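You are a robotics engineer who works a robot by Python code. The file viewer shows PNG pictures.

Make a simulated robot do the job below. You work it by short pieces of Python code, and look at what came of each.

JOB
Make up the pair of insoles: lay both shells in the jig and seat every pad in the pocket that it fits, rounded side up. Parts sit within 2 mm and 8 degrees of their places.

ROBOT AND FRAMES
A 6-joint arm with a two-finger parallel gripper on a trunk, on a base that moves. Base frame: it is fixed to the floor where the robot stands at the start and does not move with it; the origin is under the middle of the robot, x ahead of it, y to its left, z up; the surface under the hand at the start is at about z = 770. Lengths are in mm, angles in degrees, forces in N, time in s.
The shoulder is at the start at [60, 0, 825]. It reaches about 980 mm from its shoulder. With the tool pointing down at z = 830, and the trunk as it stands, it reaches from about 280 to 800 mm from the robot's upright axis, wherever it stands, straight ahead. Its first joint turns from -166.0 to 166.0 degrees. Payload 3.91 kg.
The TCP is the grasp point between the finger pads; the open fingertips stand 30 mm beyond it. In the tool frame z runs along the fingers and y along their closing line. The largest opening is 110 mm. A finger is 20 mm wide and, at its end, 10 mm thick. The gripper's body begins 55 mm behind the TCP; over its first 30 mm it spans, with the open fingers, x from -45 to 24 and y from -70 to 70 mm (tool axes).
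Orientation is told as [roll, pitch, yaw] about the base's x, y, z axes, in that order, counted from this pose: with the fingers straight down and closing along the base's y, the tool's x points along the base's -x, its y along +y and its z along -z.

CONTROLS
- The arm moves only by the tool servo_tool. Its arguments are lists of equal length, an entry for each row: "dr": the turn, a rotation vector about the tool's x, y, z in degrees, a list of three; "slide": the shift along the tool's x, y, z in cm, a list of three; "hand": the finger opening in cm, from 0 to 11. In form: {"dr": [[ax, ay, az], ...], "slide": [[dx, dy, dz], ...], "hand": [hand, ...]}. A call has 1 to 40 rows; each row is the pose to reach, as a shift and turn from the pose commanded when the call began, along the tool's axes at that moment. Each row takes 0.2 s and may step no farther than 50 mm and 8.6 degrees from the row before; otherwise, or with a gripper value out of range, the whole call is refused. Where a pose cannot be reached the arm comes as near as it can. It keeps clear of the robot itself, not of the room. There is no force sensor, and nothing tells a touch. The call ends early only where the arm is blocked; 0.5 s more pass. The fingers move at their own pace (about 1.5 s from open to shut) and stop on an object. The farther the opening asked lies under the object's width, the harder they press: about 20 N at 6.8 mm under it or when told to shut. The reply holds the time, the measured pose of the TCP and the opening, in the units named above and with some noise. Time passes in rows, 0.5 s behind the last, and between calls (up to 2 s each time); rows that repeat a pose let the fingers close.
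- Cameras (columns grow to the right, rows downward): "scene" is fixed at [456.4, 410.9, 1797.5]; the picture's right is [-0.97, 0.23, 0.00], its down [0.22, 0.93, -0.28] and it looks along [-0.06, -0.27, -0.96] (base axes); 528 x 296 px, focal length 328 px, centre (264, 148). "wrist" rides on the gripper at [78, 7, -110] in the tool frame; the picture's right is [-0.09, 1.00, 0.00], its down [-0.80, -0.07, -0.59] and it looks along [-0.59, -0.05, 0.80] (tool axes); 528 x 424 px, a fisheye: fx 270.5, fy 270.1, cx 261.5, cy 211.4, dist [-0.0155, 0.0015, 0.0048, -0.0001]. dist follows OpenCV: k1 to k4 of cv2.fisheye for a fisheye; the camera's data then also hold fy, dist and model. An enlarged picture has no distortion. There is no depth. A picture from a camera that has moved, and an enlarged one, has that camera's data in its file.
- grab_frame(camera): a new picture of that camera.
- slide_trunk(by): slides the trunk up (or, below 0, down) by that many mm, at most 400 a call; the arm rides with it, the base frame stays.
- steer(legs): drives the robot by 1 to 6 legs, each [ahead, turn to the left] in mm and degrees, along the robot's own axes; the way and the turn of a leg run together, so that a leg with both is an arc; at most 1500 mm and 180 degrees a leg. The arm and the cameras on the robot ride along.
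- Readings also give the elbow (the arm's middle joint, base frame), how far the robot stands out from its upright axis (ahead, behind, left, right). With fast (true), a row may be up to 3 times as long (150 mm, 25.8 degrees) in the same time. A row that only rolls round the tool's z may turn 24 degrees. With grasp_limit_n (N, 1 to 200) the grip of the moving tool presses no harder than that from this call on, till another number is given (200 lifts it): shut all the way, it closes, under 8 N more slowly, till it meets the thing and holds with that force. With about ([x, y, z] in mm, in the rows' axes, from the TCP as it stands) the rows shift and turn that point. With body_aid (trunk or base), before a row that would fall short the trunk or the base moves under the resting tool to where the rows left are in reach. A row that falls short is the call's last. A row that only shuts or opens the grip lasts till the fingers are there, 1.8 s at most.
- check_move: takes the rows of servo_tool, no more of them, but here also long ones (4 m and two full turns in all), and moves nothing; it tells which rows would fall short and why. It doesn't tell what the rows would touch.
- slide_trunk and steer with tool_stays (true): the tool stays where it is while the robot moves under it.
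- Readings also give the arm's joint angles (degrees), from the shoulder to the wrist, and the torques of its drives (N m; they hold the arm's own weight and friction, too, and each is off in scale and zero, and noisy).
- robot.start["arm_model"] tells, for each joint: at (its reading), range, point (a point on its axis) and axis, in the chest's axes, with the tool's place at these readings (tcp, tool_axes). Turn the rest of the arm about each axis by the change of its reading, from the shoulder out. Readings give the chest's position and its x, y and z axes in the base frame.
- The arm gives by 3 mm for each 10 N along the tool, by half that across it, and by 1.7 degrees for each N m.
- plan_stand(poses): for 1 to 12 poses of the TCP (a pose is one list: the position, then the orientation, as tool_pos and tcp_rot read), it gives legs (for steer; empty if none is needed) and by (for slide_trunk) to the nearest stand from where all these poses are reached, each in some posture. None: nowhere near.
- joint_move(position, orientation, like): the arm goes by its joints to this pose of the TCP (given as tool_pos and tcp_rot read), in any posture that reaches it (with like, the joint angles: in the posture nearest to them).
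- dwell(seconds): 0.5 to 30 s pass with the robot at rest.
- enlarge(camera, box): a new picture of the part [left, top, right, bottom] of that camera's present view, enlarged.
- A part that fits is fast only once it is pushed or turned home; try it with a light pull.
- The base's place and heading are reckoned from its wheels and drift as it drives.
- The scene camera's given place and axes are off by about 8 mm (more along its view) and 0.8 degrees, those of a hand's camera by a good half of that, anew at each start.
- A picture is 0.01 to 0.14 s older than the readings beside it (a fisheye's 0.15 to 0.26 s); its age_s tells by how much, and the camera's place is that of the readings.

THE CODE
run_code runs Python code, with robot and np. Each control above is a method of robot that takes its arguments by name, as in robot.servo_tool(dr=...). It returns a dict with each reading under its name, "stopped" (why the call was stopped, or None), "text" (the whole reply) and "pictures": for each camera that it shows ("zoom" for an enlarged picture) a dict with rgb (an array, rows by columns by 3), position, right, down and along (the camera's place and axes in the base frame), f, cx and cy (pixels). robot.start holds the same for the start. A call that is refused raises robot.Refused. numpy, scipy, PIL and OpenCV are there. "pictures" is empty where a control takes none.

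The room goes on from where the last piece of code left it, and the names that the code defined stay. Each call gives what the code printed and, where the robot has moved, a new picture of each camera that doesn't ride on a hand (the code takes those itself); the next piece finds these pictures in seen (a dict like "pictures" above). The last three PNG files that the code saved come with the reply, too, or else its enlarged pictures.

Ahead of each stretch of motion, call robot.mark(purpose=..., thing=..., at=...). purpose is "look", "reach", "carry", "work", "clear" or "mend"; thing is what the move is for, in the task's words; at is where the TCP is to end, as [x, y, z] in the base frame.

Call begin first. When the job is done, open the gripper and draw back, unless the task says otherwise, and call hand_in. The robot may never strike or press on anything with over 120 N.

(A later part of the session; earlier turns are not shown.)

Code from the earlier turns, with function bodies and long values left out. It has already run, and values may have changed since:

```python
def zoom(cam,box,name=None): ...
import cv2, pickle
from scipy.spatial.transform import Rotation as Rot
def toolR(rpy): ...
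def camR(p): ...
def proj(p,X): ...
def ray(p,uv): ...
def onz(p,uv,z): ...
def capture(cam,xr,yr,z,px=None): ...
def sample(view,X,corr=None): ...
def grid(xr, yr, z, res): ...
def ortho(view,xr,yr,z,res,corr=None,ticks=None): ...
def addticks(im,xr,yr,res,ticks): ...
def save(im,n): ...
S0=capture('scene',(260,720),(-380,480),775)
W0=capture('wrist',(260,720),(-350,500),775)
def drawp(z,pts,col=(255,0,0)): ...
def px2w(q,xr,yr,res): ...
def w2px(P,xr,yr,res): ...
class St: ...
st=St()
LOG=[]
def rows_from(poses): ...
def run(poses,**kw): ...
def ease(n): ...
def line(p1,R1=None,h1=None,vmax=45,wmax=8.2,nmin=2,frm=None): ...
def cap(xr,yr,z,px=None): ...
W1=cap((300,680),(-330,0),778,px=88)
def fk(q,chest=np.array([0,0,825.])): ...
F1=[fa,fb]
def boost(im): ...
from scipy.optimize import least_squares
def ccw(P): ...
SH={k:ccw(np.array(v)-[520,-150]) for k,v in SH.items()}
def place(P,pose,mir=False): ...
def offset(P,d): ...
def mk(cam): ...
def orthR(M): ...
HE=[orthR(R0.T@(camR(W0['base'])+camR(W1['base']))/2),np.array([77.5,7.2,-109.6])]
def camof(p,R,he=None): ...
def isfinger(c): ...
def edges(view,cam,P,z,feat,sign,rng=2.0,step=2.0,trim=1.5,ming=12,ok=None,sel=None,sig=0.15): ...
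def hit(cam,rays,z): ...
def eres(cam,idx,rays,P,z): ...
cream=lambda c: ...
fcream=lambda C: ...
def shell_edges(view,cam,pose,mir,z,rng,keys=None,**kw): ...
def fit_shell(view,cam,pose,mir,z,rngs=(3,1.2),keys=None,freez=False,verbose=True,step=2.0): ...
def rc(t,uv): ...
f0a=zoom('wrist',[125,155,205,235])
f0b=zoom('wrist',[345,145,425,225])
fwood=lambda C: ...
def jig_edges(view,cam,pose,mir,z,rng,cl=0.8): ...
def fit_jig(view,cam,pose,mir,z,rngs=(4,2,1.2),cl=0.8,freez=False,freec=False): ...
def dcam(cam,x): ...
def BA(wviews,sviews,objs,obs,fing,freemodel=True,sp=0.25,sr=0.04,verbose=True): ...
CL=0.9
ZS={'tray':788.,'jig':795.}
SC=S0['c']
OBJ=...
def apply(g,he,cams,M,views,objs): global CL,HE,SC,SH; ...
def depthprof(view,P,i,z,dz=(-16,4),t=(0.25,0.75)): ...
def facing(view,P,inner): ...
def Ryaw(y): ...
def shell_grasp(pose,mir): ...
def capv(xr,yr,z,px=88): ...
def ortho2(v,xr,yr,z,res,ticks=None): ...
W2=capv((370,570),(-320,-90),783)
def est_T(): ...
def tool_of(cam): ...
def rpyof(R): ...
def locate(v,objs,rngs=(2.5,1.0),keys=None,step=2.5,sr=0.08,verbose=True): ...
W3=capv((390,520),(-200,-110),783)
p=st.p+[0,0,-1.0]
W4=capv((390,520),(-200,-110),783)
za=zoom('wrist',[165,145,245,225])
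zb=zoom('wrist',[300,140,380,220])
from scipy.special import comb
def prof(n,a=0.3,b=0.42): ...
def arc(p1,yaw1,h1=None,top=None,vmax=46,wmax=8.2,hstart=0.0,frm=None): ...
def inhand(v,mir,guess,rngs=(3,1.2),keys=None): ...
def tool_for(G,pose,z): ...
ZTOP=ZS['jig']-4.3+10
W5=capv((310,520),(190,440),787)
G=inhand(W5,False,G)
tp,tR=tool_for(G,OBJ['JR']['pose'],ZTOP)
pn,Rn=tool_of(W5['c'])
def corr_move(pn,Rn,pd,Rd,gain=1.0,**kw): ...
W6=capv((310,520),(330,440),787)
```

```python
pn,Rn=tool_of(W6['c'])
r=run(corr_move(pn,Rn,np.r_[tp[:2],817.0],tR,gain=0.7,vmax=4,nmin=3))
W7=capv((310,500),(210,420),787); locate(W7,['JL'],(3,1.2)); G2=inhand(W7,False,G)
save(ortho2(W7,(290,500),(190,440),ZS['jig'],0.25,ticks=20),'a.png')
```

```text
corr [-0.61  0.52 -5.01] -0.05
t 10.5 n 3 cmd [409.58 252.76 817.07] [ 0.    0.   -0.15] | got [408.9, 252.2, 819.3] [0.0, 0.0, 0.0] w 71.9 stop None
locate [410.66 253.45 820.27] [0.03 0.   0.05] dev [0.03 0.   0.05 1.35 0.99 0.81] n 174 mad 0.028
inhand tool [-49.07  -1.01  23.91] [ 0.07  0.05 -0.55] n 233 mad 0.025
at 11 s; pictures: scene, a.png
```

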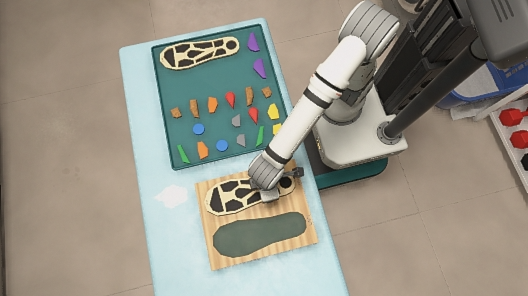

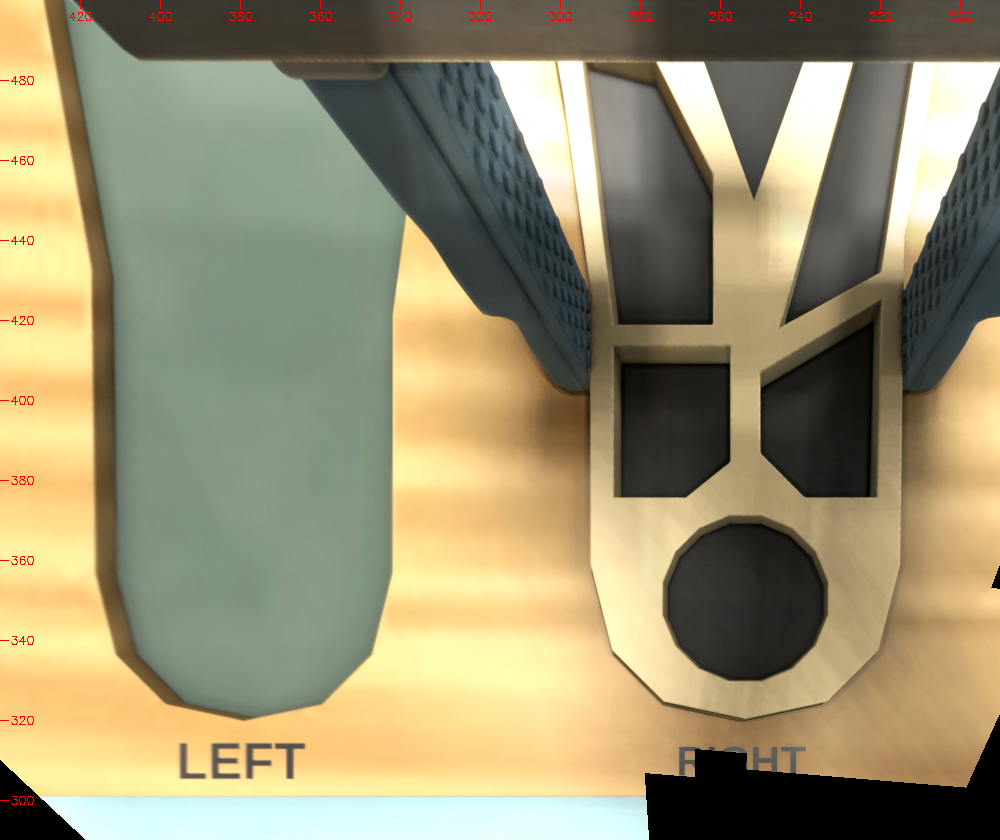

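```python
for l in LOG: print(l[0],l[2],l[5],l[6])
W8=capv((310,500),(330,420),787); locate(W8,['JL'],(3,1.2)); print(W7['base']['position'],W8['base']['position'],W7['base']['age_s'],W8['base']['age_s'])
print(st.last['text'])
z=zoom('scene',[198,172,262,222],'a.png')
save(ortho2(W7,(310,350),(210,300),ZS['jig'],0.08,ticks=10),'b.png')
```

```text
[ 465. -150.  900.] [465.0, -149.5, 900.4] [-0.76, -12.06, 0.48, -7.73, -0.13, 0.03, 0.1] [20.3, 5.8, 0.0, 107.9, 0.0, 66.3, -20.3]
[ 465.  -155.3  828. ] [466.9, -154.0, 827.4] [-0.51, -12.33, 0.24, -7.17, -0.09, 0.01, 0.06] [20.7, 10.4, 0.0, 114.3, 0.0, 55.4, -20.3]
[ 464.52 -154.77  809.2 ] [465.7, -154.6, 809.6] [-0.52, -12.66, 0.41, -7.11, -0.02, 0.05, 0.07] [20.8, 11.6, 0.0, 115.8, 0.0, 52.6, -20.3]
[ 464.52 -154.77  808.2 ] [465.2, -153.9, 808.8] [-0.7, -12.2, -0.02, -6.9, -0.01, 0.17, 0.06] [20.8, 11.6, 0.0, 116.1, 0.0, 52.4, -20.3]
[410.19 254.44 832.43] [409.4, 255.5, 833.0] [-0.22, -12.61, 0.23, -7.22, 0.08, 0.0, 0.04] [-36.1, 9.6, 0.0, 114.2, 0.1, 56.1, 36.0]
[410.   252.4  822.08] [409.6, 252.3, 823.1] [-0.95, -12.61, 0.62, -7.11, -0.13, 0.03, 0.1] [-35.8, 10.3, 0.0, 115.2, 0.1, 54.5, 35.7]
[409.58 252.76 817.07] [408.9, 252.2, 819.3] [-1.36, -9.85, 0.12, -4.02, 0.13, 0.28, 0.07] [-35.9, 10.5, 0.0, 115.5, -0.1, 54.0, 35.9]
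locate [410.6  253.49 820.23] [ 0.03 -0.01  0.02] dev [ 0.03 -0.01  0.02  1.29  1.03  0.77] n 174 mad 0.022
[331.1 259.5 931.2] [331.1 259.5 931.2] 0.182 0.182
time: 10.5
tool_pos: [408.9, 252.2, 819.3]
tcp_rot: [0.0, 0.0, 0.0]
grip_width: 71.9
joint angles: [-35.9, 10.5, 0.0, 115.5, -0.1, 54.0, 35.9]
joint torques: [-1.36, -9.85, 0.12, -4.02, 0.13, 0.28, 0.07]
elbow: [149.0, 64.8, 1212.7]
joints allow a turn about the tool's z of: [130.0, -200.0]
trunk travel left (down, up): [-250.0, 360.0]
robot x, y, heading: [0.8, -0.6, 0.0]
stands out: [468.0, 260.0, 309.0, 263.0]
chest position: [0.4, -0.8, 824.4]
chest axes: [[1.0, 0.0, 0.0001], [0.0, 1.0, 0.0002], [-0.0001, -0.0002, 1.0]]
at 11 s; pictures: a.png, b.png
```

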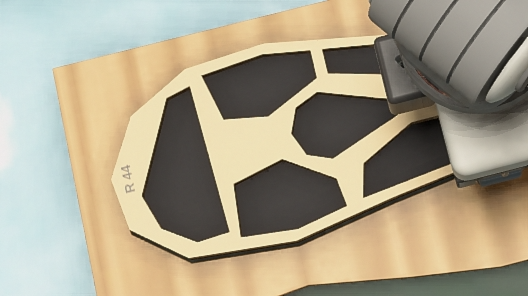

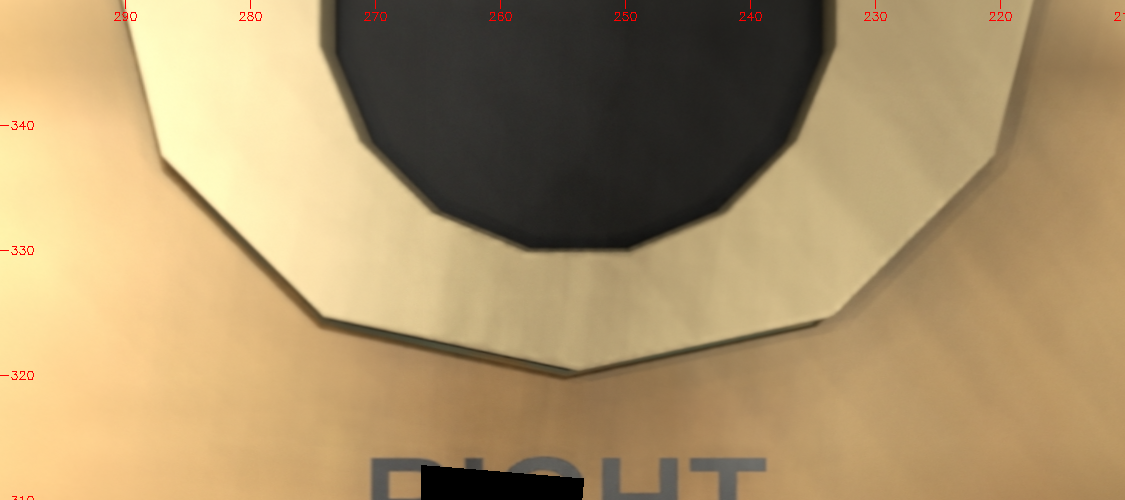

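```python
robot.mark(purpose='carry',thing='right shell',at=[409.2,253.8,817])
b=st.p+[-0.45,1.05,0]; R_=st.R
r=run([(np.r_[b[:2],820.3],R_,64),(np.r_[b[:2],819.5],R_,64),(np.r_[b[:2],818],R_,64),(np.r_[b[:2],817.0],R_,64)]); print(r['joint torques'])
W7=capv((310,500),(210,420),787); locate(W7,['JL'],(3,1.2)); G2=inhand(W7,False,G)
save(ortho2(W7,(310,350),(210,300),ZS['jig'],0.08,ticks=10),'b.png')
```

```text
t 11.6 n 4 cmd [409.13 253.81 817.  ] [ 0.    0.   -0.15] | got [409.2, 254.0, 819.6] [0.0, 0.1, 0.0] w 71.9 stop None
[-0.94, -10.18, 0.12, -5.7, 0.45, -0.44, 0.06]
locate [410.24 255.17 819.34] [-0.03  0.09  0.07] dev [-0.03 -0.01  0.07  0.92  1.26 -0.54] n 170 mad 0.023
inhand tool [-49.06  -1.02  23.91] [ 0.11  0.04 -0.56] n 231 mad 0.024
at 12 s; pictures: scene, b.png
```

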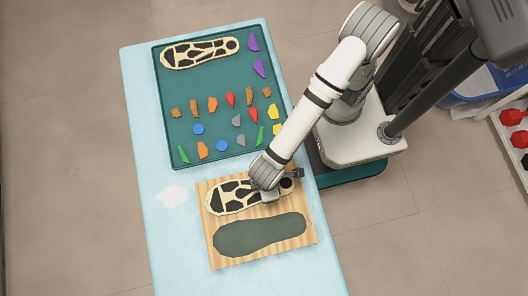

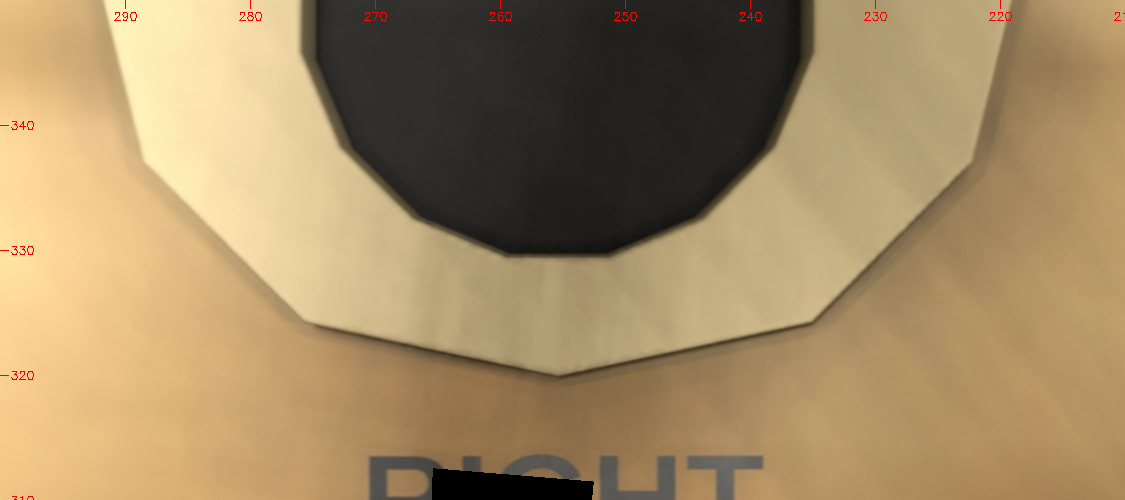

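```python
S1=capture('scene',(440,620),(190,440),790); S1['c']=SC
ztop=819.34-23.91
x,E=fit_shell(S1,SC,OBJ['JR']['pose'],False,ztop,(2,1),keys=['purple','yellow','orange','red','lcork','green'])
print(OBJ['JR']['pose'],OBJ['JL']['pose'])
fit_jig(S1,SC,OBJ['JL']['pose'],True,ZS['jig'],(2,1),CL,freec=True)
fit_jig(S0,SC,OBJ['JL']['pose'],True,ZS['jig'],(2,1),CL,freec=True)
fit_jig(S0,SC,OBJ['JR']['pose'],False,ZS['jig'],(2,1),CL,freec=True)
fit_jig(W0,W0['c'],OBJ['JL']['pose'],True,ZS['jig'],(2,1),CL,freec=True)
fit_jig(W0,W0['c'],OBJ['JR']['pose'],False,ZS['jig'],(2,1),CL,freec=True)
fit_jig(W7,W7['c'],OBJ['JL']['pose'],True,ZS['jig'],(2,1),CL,freec=True,freez=True)
p,Rt=tool_of(W7['c']); Rs=Rt@G2[1].T; print(p-Rs@G2[0],Rot.from_matrix(Rs).as_euler('xyz',degrees=True))
xr,yr=(480,610),(195,320)
save(np.hstack([ortho2(S0,xr,yr,ZS['jig'],0.18,ticks=10),ortho2(S1,xr,yr,ZS['jig'],0.18,ticks=10)]),'a.png')
save(ortho2(W7,(310,400),(330,430),ZS['jig'],0.1,ticks=10),'b.png')
save(np.hstack([zoom('wrist',[165,145,245,225])['rgb'],zoom('wrist',[300,140,380,220])['rgb']]),'c.png')
```

```text
shell [459.04 256.18   0.5  795.43] n 375 mad 0.049
[459.17 255.92   0.53] [459.32 377.83  -0.65]
jig [459.32 377.81  -0.65 786.83   1.12] n 320 mad 0.031
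jig [459.32 377.81  -0.65 786.83   1.12] n 320 mad 0.029
jig [459.16 255.94   0.53 786.83   1.11] n 320 mad 0.044
jig [459.33 377.88  -0.65 786.83   0.88] n 318 mad 0.057
jig [459.18 255.89   0.53 786.83   0.97] n 318 mad 0.047
jig [459.41 378.23  -0.68 786.36   1.2 ] n 173 mad 0.025
[459.27 256.67 795.39] [-0.14  0.05  0.63]
at 12 s; pictures: a.png, b.png, c.png
```

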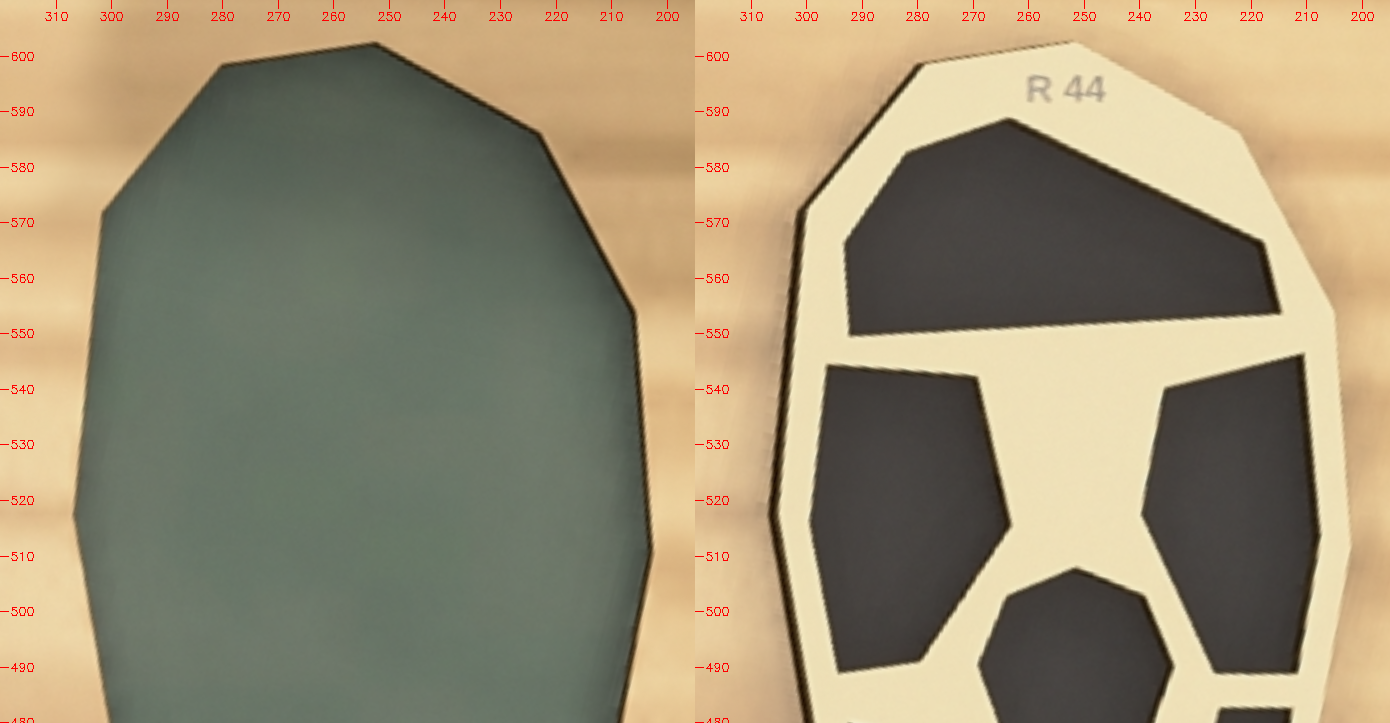

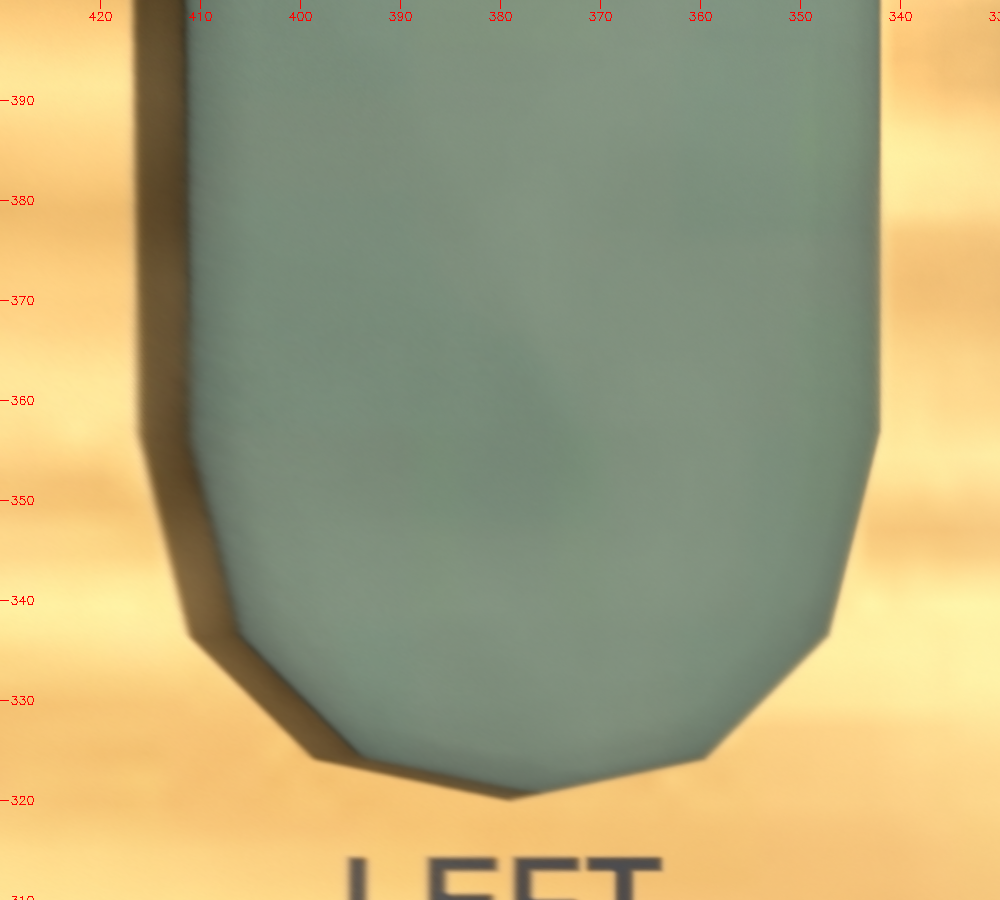

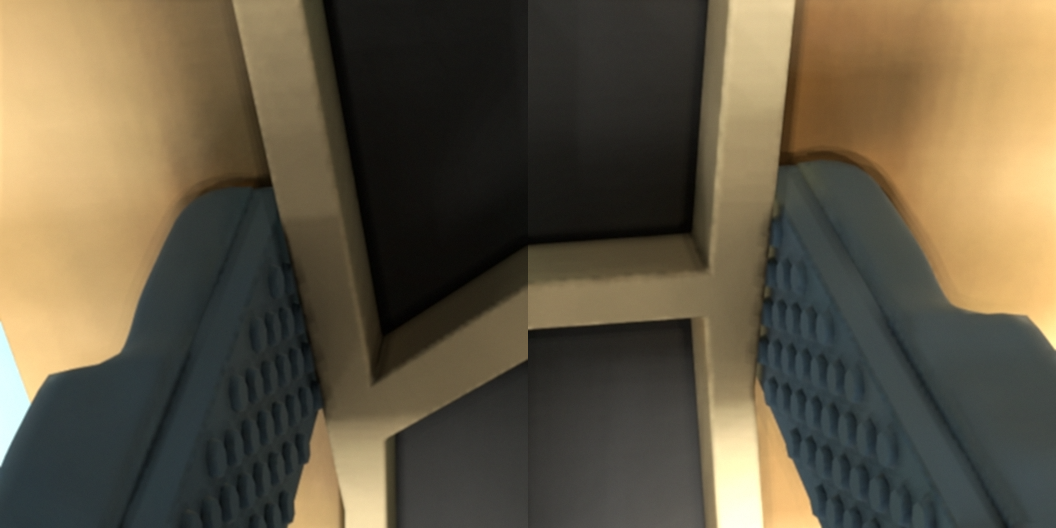

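```python
fa=zoom('wrist',[165,145,245,225]); fb=zoom('wrist',[300,140,380,220])
def ony(t,uv,y):
    d=HE[0]@rc(t,uv); return HE[1]+d*(y-HE[1][1])/d[1]
def onx(t,uv,x):
    d=HE[0]@rc(t,uv); return HE[1]+d*(x-HE[1][0])/d[0]
print('notch L',onx(f0a,(193,319),10),onx(F1[0],(93,318),10),onx(fa,(48,375),10))
print('notch R',onx(f0b,(315,283),10),onx(F1[1],(421,282),10),onx(fb,(501,316),10))
print('seam L',onx(f0a,(398,149),9.6),onx(F1[0],(302,141),9.6),onx(fa,(252,187),9.6))
print('seam R',onx(f0b,(98,154),9.6),onx(F1[1],(190,144),9.6),onx(fb,(268,165),9.6))
print('body tip R',onx(f0b,(125,151),9.6),onx(F1[1],(215,141),9.6),onx(fb,(292,160),9.6))
save(np.hstack([boost(fa['rgb']),boost(fb['rgb'])]),'c.png')
z=zoom('scene',[245,185,285,210],'a.png')
```

```text
notch L [ 10.   -60.69   0.88] [ 10.   -60.31   0.95] [ 10.   -50.06   0.84]
notch R [10.   60.47  0.72] [10.   60.41  0.36] [10.   50.01  0.6 ]
seam L [  9.6  -50.48  29.99] [  9.6  -50.51  30.04] [  9.6  -39.97  30.38]
seam R [ 9.6  50.68 29.91] [ 9.6  50.63 29.69] [ 9.6  39.74 29.9 ]
body tip R [ 9.6  53.59 30.13] [ 9.6  53.19 29.94] [ 9.6  42.11 30.54]
at 12 s; pictures: c.png, a.png
```

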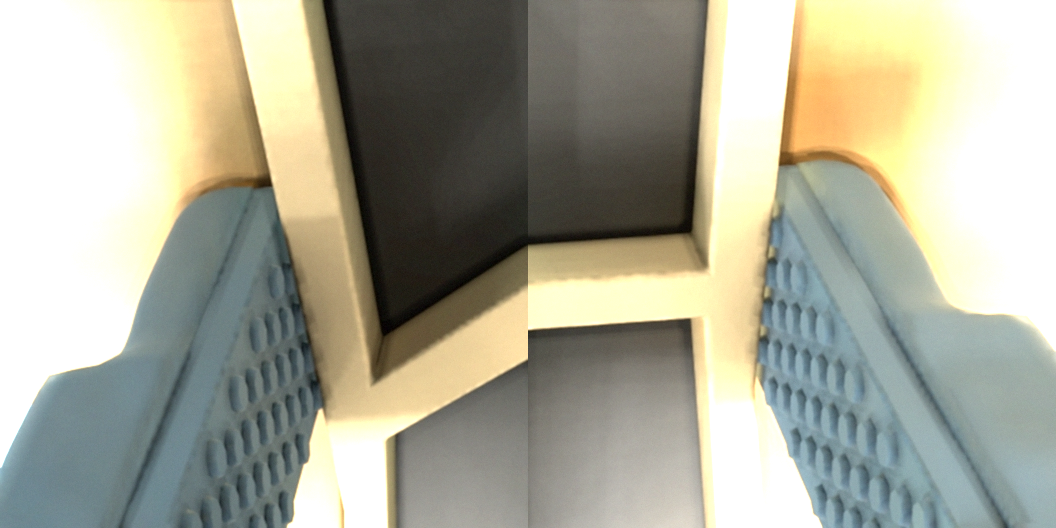

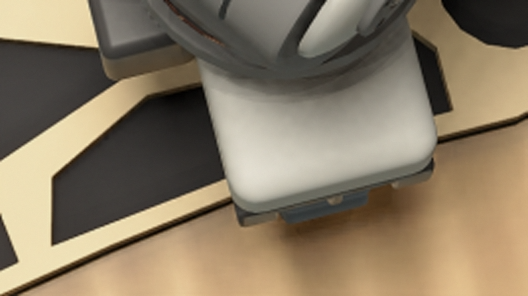

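```python
def locate2(v,objs,**kw):
    return locate(v,objs,**kw)
CL=1.2
r=robot.dwell(seconds=1.0); st.last=r; print(r['time'],r['tool_pos'],r['tcp_rot'],r['joint torques'],r['joint angles'])
W8=capv((310,500),(210,420),787); locate(W8,['JL'],(2,1.2),sr=0.5); G2=inhand(W8,False,G)
locate(W7,['JL'],(2,1.2),sr=0.5);locate(W6,['JL'],(2,1.2),sr=0.5);locate(W5,['JL'],(3,1.2),sr=0.5)
save(ortho2(W8,(310,350),(210,300),ZS['jig'],0.08,ticks=10),'b.png')
```

```text
12.6 [409.4, 254.0, 819.6] [0.0, 0.1, 0.0] [-0.95, -10.18, 0.28, -5.69, -0.19, 0.34, 0.19] [-36.0, 10.5, 0.0, 115.3, 0.0, 54.1, 36.0]
locate [410.33 254.81 820.06] [-0.11  0.04  0.09] dev [-0.11 -0.06  0.09  0.65  0.71 -0.07] n 172 mad 0.022
inhand tool [-49.11  -0.97  23.9 ] [ 0.02 -0.02 -0.54] n 236 mad 0.034
locate [410.11 254.83 819.91] [-0.09  0.04  0.05] dev [-0.09 -0.06  0.05  0.79  0.91  0.03] n 172 mad 0.023
locate [410.58 253.56 822.74] [-0.03  0.02 -0.01] dev [-0.13 -0.08 -0.01  0.74  1.04 -0.25] n 174 mad 0.024
locate [410.4  256.72 833.82] [0.01 0.13 0.1 ] dev [-0.09  0.03  0.1   0.93  1.36  0.45] n 168 mad 0.023
at 13 s; pictures: scene, b.png
```

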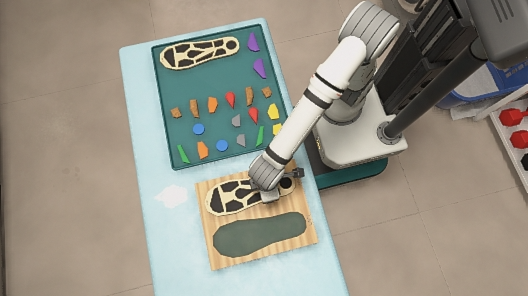

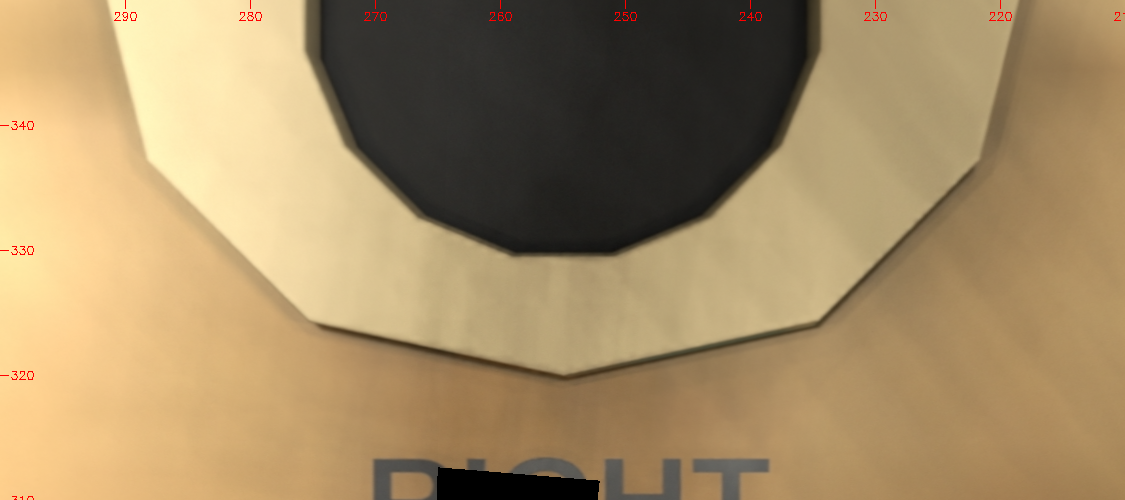

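```python
robot.mark(purpose='work',thing='right shell',at=[409.1,253.5,817])
b=st.p+[0,-0.3,0]; R_=Ryaw(-0.22)
r=run([(np.r_[b[:2],815.5],R_,64),(np.r_[b[:2],814.3],R_,64),(np.r_[b[:2],814.0],R_,64)]); print(r['joint torques'])
W8=capv((310,500),(210,420),787); locate(W8,['JL'],(3,1.2),sr=0.3); G2=inhand(W8,False,G)
save(ortho2(W8,(310,350),(210,300),ZS['jig'],0.08,ticks=10),'b.png')
```

```text
t 13.4 n 3 cmd [409.13 253.51 814.  ] [ 0.    0.   -0.22] | got [409.5, 254.0, 819.6] [0.0, 0.0, -0.1] w 71.9 stop None
[-1.59, -5.74, 0.47, -2.16, 0.34, 0.06, 0.13]
locate [410.37 254.92 819.6 ] [-0.04 -0.03  0.  ] dev [-0.04 -0.03  0.1   0.68  1.02  0.06] n 172 mad 0.020
inhand tool [-49.1   -1.06  23.86] [ 0.17 -0.01 -0.55] n 240 mad 0.021
at 13 s; pictures: scene, b.png
```

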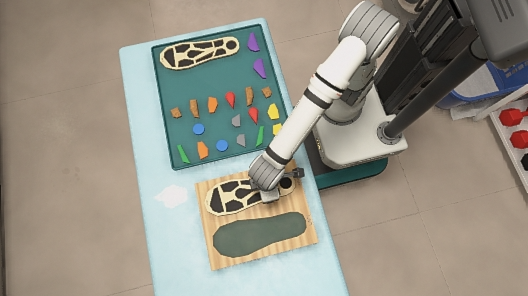

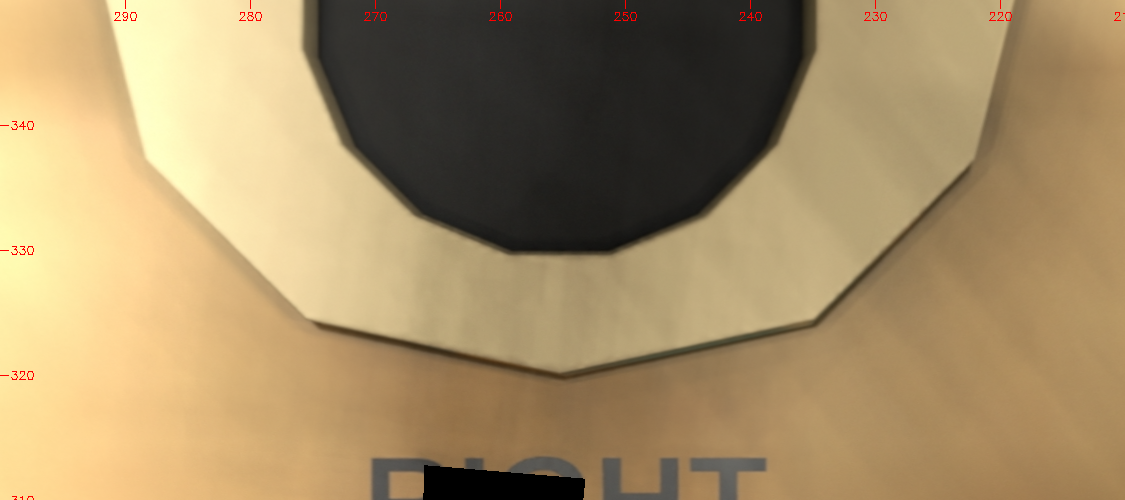

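```python
toolcam=(HE[0],HE[1])
def fview(v,w_,s,dl,res=0.05):
    zs=np.arange(0,38,res); xs=np.arange(16,-16,-res); Xg,Zg=np.meshgrid(xs,zs)
    X=np.stack([Xg,np.full_like(Xg,s*(w_/2+dl)),Zg],-1); return sample(v,X,mk(toolcam))
VF=[(W0,110.),(W1,94.),(W2,90.),(W3,86.),(W8,71.9)]
for s,nm in((-1,'a.png'),(1,'b.png')):
    save(np.vstack([np.hstack([cv2.resize(boost(fview(v,w_,s,dl)),None,fx=.45,fy=.45) for v,w_ in VF]) for dl in(0.15,1.0)]),nm)
def hp(im):
    g_=im.astype(np.float32).mean(-1); g_=cv2.GaussianBlur(g_,(0,0),3)-cv2.GaussianBlur(g_,(0,0),25); return g_
for s in(-1,1):
  for dl in(0,0.5,1.0,1.5):
    ref=hp(fview(W1,94.,s,dl)); t=ref[250:540,190:450]; o=[]
    for v,w_ in VF:
        im=hp(fview(v,w_,s,dl)); m=cv2.matchTemplate(im[220:570,160:480],t,cv2.TM_CCOEFF_NORMED); _,mx,_,l=cv2.minMaxLoc(m)
        o.append((round(-(l[0]-30)*.05,2),round((l[1]-30)*.05,2),round(mx,2)))
    print(s,dl,o)
```

```text
-1 0 [(0.0, 0.0, 0.97), (0.0, 0.0, 1.0), (0.05, -0.15, 0.97), (0.05, -0.1, 0.97), (0.75, -0.95, 0.55)]
-1 0.5 [(0.1, -0.15, 0.97), (0.0, 0.0, 1.0), (0.0, -0.05, 0.97), (0.0, 0.05, 0.98), (0.5, -0.5, 0.59)]
-1 1.0 [(0.25, -0.35, 0.97), (0.0, 0.0, 1.0), (-0.05, 0.0, 0.97), (-0.1, 0.15, 0.98), (0.25, -0.1, 0.68)]
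-1 1.5 [(0.35, -0.5, 0.97), (0.0, 0.0, 1.0), (-0.05, 0.05, 0.97), (-0.2, 0.25, 0.97), (0.0, 0.3, 0.82)]
1 0 [(0.05, 0.05, 0.96), (0.0, 0.0, 1.0), (0.05, 0.1, 0.98), (0.2, 0.0, 0.95), (0.6, -0.75, 0.58)]
1 0.5 [(0.15, -0.15, 0.96), (0.0, 0.0, 1.0), (0.05, 0.15, 0.98), (0.1, 0.1, 0.95), (0.4, -0.4, 0.61)]
1 1.0 [(0.25, -0.35, 0.96), (0.0, 0.0, 1.0), (0.0, 0.2, 0.98), (0.0, 0.2, 0.95), (0.15, 0.0, 0.69)]
1 1.5 [(0.4, -0.5, 0.95), (0.0, 0.0, 1.0), (-0.05, 0.2, 0.98), (-0.05, 0.3, 0.95), (-0.05, 0.3, 0.82)]
at 13 s; pictures: a.png, b.png
```

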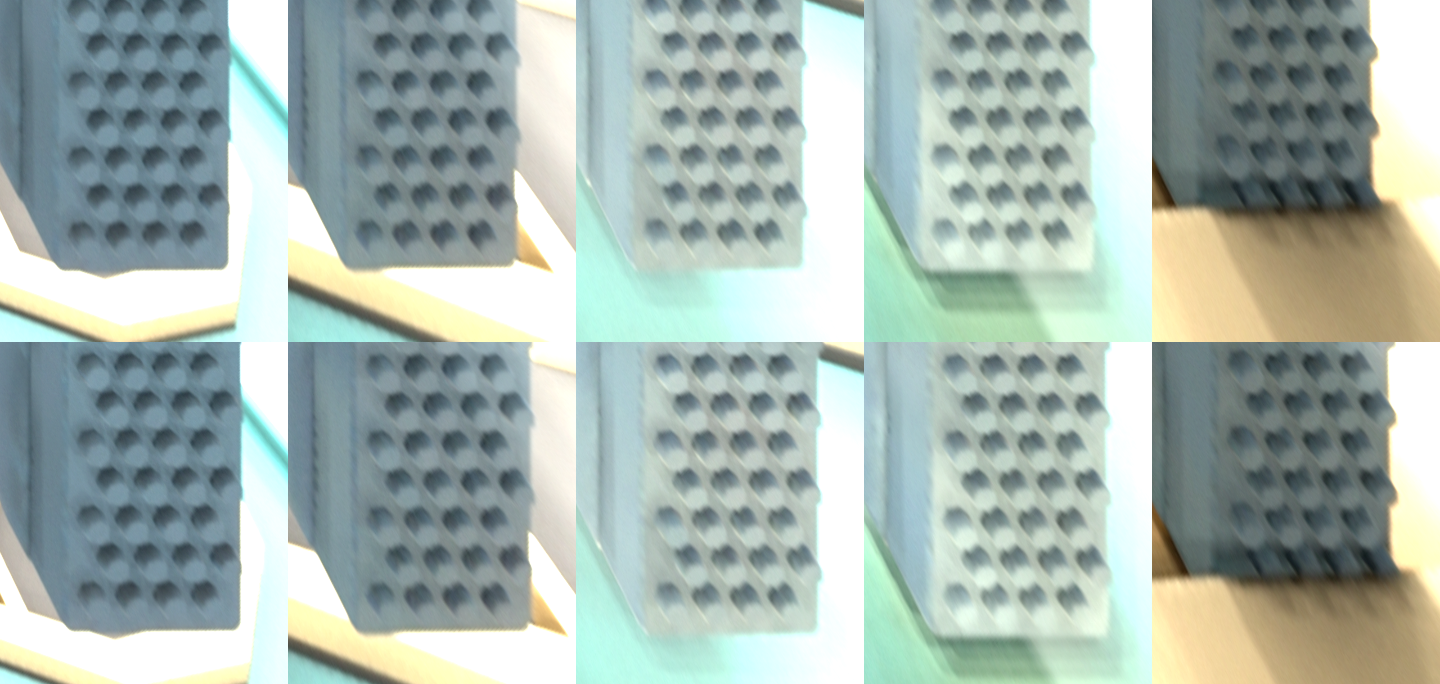

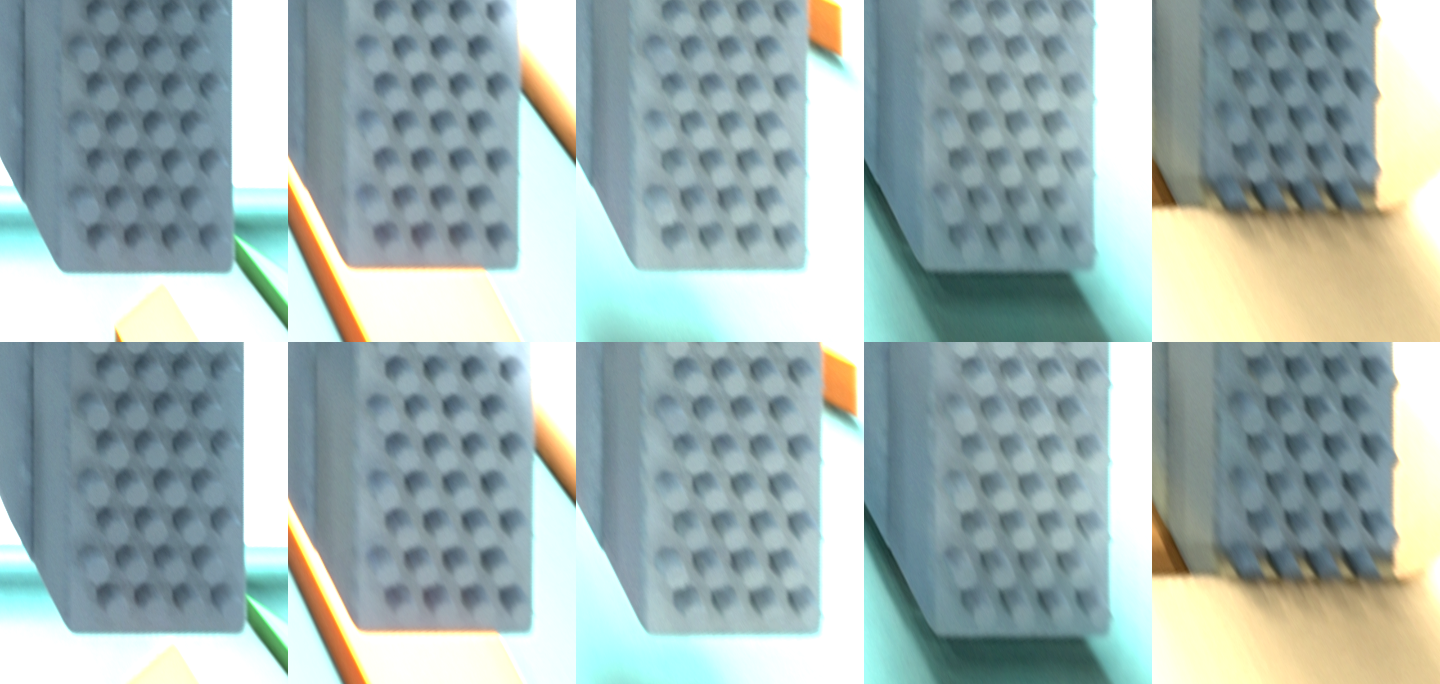

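```python
robot.mark(purpose='clear',thing='right shell',at=[409.1,253.5,818])
p=np.r_[st.p[:2],817.8]
r=run([(p,st.R,64),(p,st.R,86)]); print(r['joint torques'])
W9=capv((310,500),(210,420),787); locate(W9,['JL'],(3,1.2),sr=0.3); G3=inhand(W9,False,(G[0]+[0,0,2],G[1]))
p,Rt=tool_of(W9['c']); Rs=Rt@G3[1].T; print('shell',p-Rs@G3[0],Rot.from_matrix(Rs).as_euler('xyz',degrees=True))
save(ortho2(W9,(310,350),(210,300),ZS['jig'],0.08,ticks=10),'b.png')
save(np.hstack([zoom('wrist',[150,145,230,225])['rgb'],zoom('wrist',[315,140,395,220])['rgb']]),'c.png')
```

```text
t 14.2 n 2 cmd [409.13 253.51 817.8 ] [ 0.    0.   -0.22] | got [409.4, 254.0, 819.6] [0.0, 0.0, -0.1] w 86.1 stop None
[-0.94, -9.78, -0.05, -5.74, -0.08, 0.08, 0.07]
locate [410.16 254.23 819.82] [-0.    0.03 -0.02] dev [-0.    0.03  0.08  0.73  0.31 -0.06] n 166 mad 0.021
inhand tool [-49.25  -1.71  26.81] [ 0.15 -0.05 -0.54] n 244 mad 0.017
shell [459.35 256.3  792.94] [-0.15  0.08  0.51]
at 14 s; pictures: scene, b.png, c.png
```

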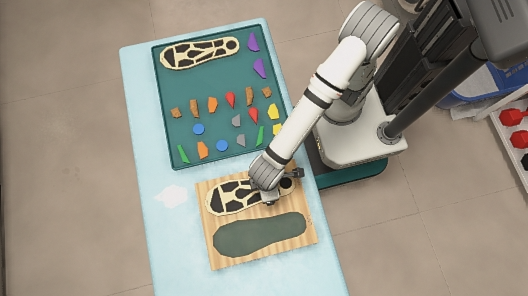

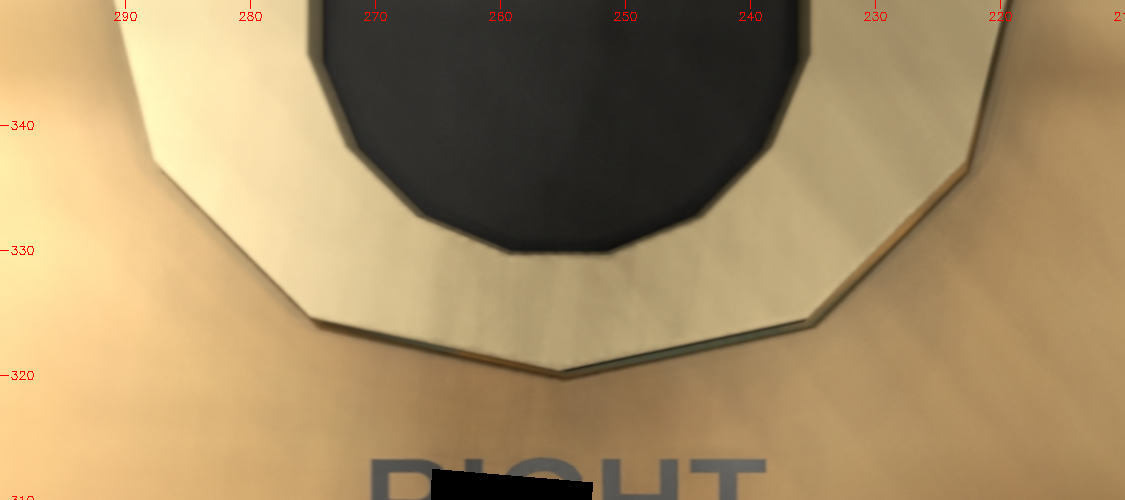

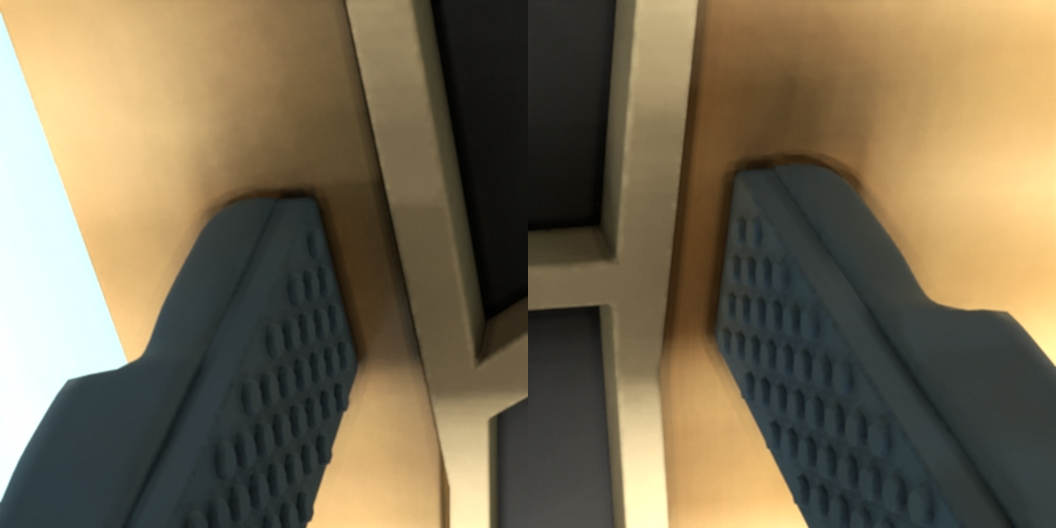

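```python
TIP=33.0
ZS['seat']=792.95
OBJ['R']=dict(pose=np.array([459.35,256.3,0.51]),mir=False,z='seat',kind='shell')
gp,gy=shell_grasp(OBJ['L']['pose'],True); print(gp,gy)
zg=ZS['tray']+TIP-4.8
robot.mark(purpose='reach',thing='left shell',at=[gp[0],gp[1],zg])
r=run(arc([gp[0]-0.5,gp[1],zg],gy,88,top=880)); print(r['joint torques'])
W10=capv((380,520),(-310,-220),783); pn,Rn=locate(W10,['L'])
save(W10['base']['rgb'],'a.png')
```

```text
[ 464.32 -266.29] 0.06350908641378128
t 18.3 n 18 cmd [ 463.82 -266.29  811.71] [0.   0.   0.06] | got [463.2, -265.1, 810.6] [0.0, 0.1, 0.0] w 88.1 stop None
[-0.95, -15.56, 0.11, -6.78, -0.1, 0.11, 0.08]
locate [ 463.43 -266.66  811.04] [-0.01  0.08 -0.07] dev [-0.01 -0.02 -0.07  0.13 -1.11 -0.38] n 279 mad 0.029
at 18 s; pictures: scene, a.png
```

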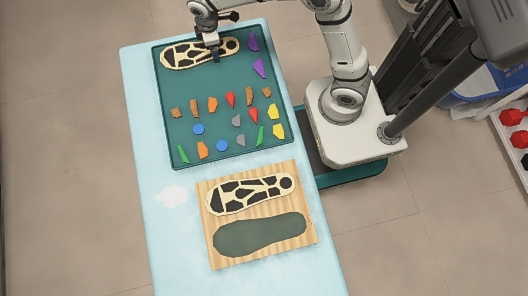

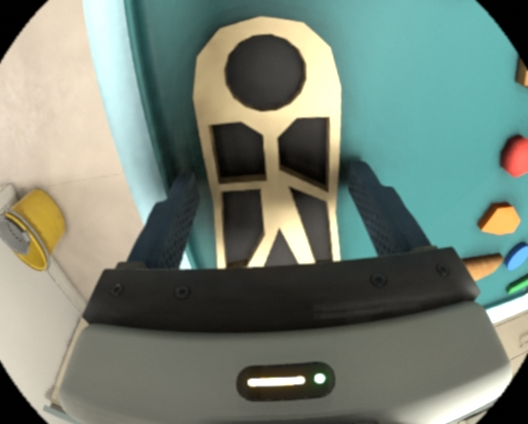

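```python
r=run([(st.p,st.R,64)])
W11=capv((380,520),(-310,-220),783)
G=inhand(W11,True,(np.array([-49.8,1,27.3]),Ryaw(0.7)))
if 70<r['grip_width']<74.5:
    tp,tR=tool_for(G,OBJ['JL']['pose'],ZS['seat']); print(tp,rpyof(tR))
    robot.mark(purpose='carry',thing='left shell',at=list(tp))
    r=run(arc(tp+[-0.6,-1.1,8],rpyof(tR)[2],top=885,vmax=44)); print(r['joint torques'])
    W12=capv((310,500),(210,420),790)
    G=inhand(W12,True,G); locate(W12,['R'],(3,1.2),keys={'R':['blue','scork','grey','lcork','green','red']})
    tp,tR=tool_for(G,OBJ['JL']['pose'],ZS['seat']); print(tp,rpyof(tR))
    save(ortho2(W12,(290,500),(190,440),ZS['seat'],0.25,ticks=20),'a.png')
```

```text
t 19.0 n 1 cmd [ 463.82 -266.29  811.71] [0.   0.   0.06] | got [463.3, -265.2, 810.3] [0.0, 0.1, 0.0] w 71.9 stop None
inhand tool [-49.62   1.12  27.22] [-0.05  0.07  0.74] n 213 mad 0.026
[409.72 379.51 820.17] [-0.05  0.07  0.09]
t 23.8 n 23 cmd [409.12 378.41 828.17] [0.   0.   0.09] | got [408.2, 379.5, 826.8] [0.0, 0.1, 0.0] w 71.8 stop None
[-0.64, -16.54, 0.38, -7.35, -0.05, 0.01, 0.08]
inhand tool [-49.79   1.21  27.25] [-0.21 -0.07  0.74] n 201 mad 0.033
locate [409.85 379.91 829.73] [-0.1   0.11 -0.04] dev [-0.1   0.01 -0.04  1.41  0.57  2.2 ] n 273 mad 0.031
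[409.55 379.61 820.2 ] [-0.21 -0.07  0.09]
at 24 s; pictures: scene, a.png
```

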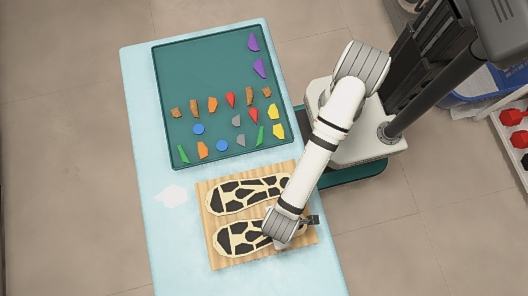

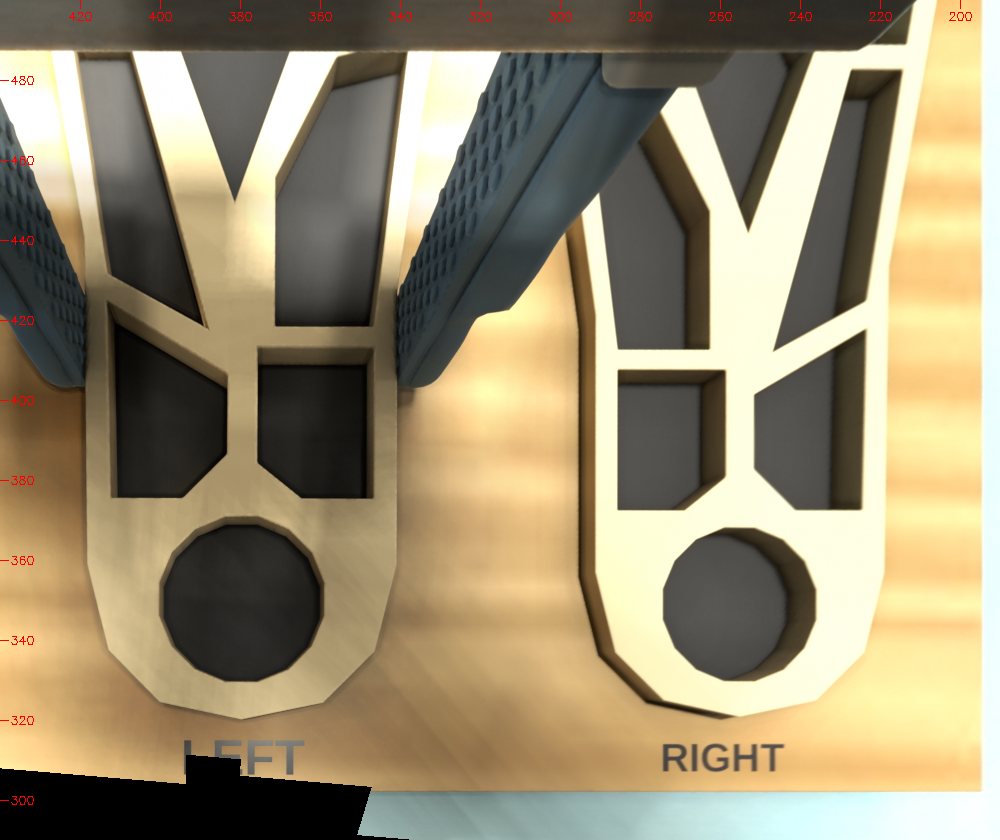

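```python
S2=capture('scene',(440,620),(190,440),795); S2['c']=SC
x,E=fit_shell(S2,SC,OBJ['JL']['pose'],True,802.3,(2,1),keys=['purple','yellow','orange','red'])
x,E=fit_shell(S2,SC,OBJ['JL']['pose'],True,802.3,(2,1),keys=['purple','yellow','orange','red'],freez=True)
x,E=fit_shell(S2,SC,OBJ['R']['pose'],False,ZS['seat'],(2,1),keys=['purple','yellow','orange','red','green','lcork'])
print(OBJ['JL']['pose'],OBJ['R']['pose'])
p,Rt=tool_of(W12['c']); Rs=Rt@G[1].T; print('shell',p-Rs@G[0],Rot.from_matrix(Rs).as_euler('xyz',degrees=True))
save(ortho2(S2,(440,620),(190,440),795,0.25,ticks=20),'a.png')
```

```text
shell [458.73 378.55  -0.78 802.3 ] n 294 mad 0.100
shell [459.   378.43  -0.78 799.13] n 294 mad 0.043
shell [459.32 256.31   0.45 792.95] n 473 mad 0.060
[459.32 377.83  -0.65] [459.35 256.3    0.51]
shell [459.53 378.07 802.32] [ 0.11  0.19 -0.78]
at 24 s; pictures: a.png
```

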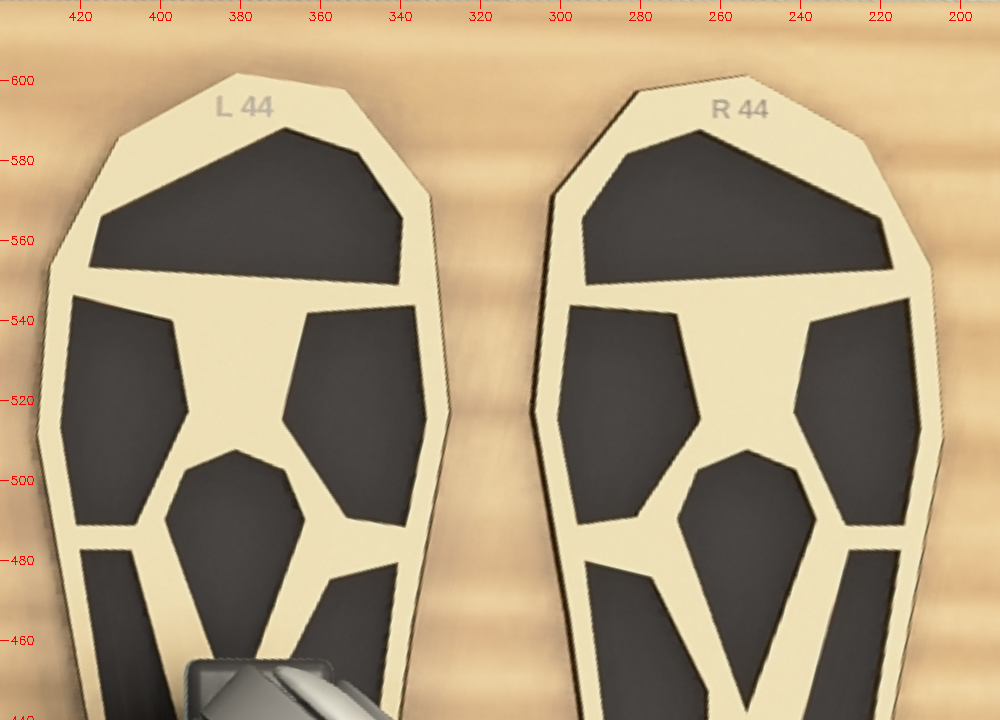

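```python
W13=capv((310,500),(210,300),790)
locate(W13,['R'],(3,1.2),keys={'R':['blue','scork','grey','lcork','green','red']}); print(W13['base']['position'],W12['base']['position'],W13['base']['age_s'],W12['base']['age_s'],fk(st.last['joint angles']))
locate(W13,['R'],(3,1.2),keys={'R':['blue','scork','grey','lcork','green','red']},sr=1)
print(st.last['text'])
print(prof(23)[0][-4:]); save(W13['base']['rgb'],'a.png')
```

```text
locate [409.81 379.93 829.75] [-0.1   0.1  -0.03] dev [-0.1   0.   -0.03  1.37  0.59  2.22] n 273 mad 0.031
[330.7 387.2 938.3] [330.7 387.2 938.3] 0.208 0.208 [408.74 379.14 828.42]
locate [409.86 379.89 829.35] [-0.22  0.1  -0.02] dev [-0.22  0.   -0.02  1.42  0.55  1.82] n 273 mad 0.028
time: 23.8
tool_pos: [408.2, 379.5, 826.8]
tcp_rot: [0.0, 0.1, 0.0]
grip_width: 71.8
joint angles: [-47.4, 20.6, 0.0, 99.5, 0.0, 59.9, 47.4]
joint torques: [-0.64, -16.54, 0.38, -7.35, -0.05, 0.01, 0.08]
elbow: [177.6, 129.0, 1186.7]
joints allow a turn about the tool's z of: [120.0, -220.0]
trunk travel left (down, up): [-250.0, 360.0]
robot x, y, heading: [0.8, -0.6, 0.0]
stands out: [466.0, 260.0, 437.0, 263.0]
chest position: [0.5, -0.5, 824.2]
chest axes: [[1.0, 0.0, -0.0001], [0.0, 1.0, -0.0001], [0.0001, 0.0001, 1.0]]
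[0.98 0.99 1.   1.  ]
at 24 s; pictures: a.png
```

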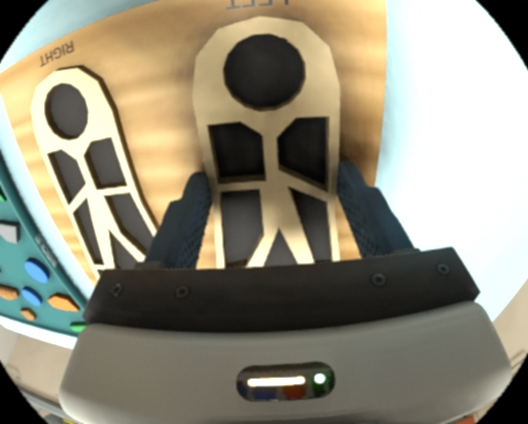

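```python
r=run(line(st.p+[-0.2,-0.45,-8.9],Ryaw(0.22),vmax=4)); print(r['joint torques'])
W14=capv((310,500),(210,420),790)
G2=inhand(W14,True,G); locate(W14,['R'],(3,1.2),keys={'R':['blue','scork','grey','lcork','green','red']})
p,Rt=tool_of(W14['c']); Rs=Rt@G2[1].T; print('shell',p-Rs@G2[0],Rot.from_matrix(Rs).as_euler('xyz',degrees=True))
save(ortho2(W14,(310,350),(335,425),ZS['jig'],0.08,ticks=10),'b.png')
```

```text
t 25.0 n 4 cmd [408.92 377.96 819.27] [0.   0.   0.22] | got [408.2, 376.6, 820.4] [0.0, 0.1, 0.0] w 71.8 stop None
[-0.82, -14.59, 0.23, -6.63, -0.03, 0.16, 0.08]
inhand tool [-49.81   1.16  27.27] [-0.16 -0.1   0.73] n 262 mad 0.038
locate [409.38 379.46 820.49] [-0.07  0.07 -0.04] dev [-0.07 -0.03 -0.04  0.78  2.15 -0.05] n 264 mad 0.034
shell [459.09 377.67 793.07] [ 0.08  0.17 -0.77]
at 25 s; pictures: scene, b.png
```

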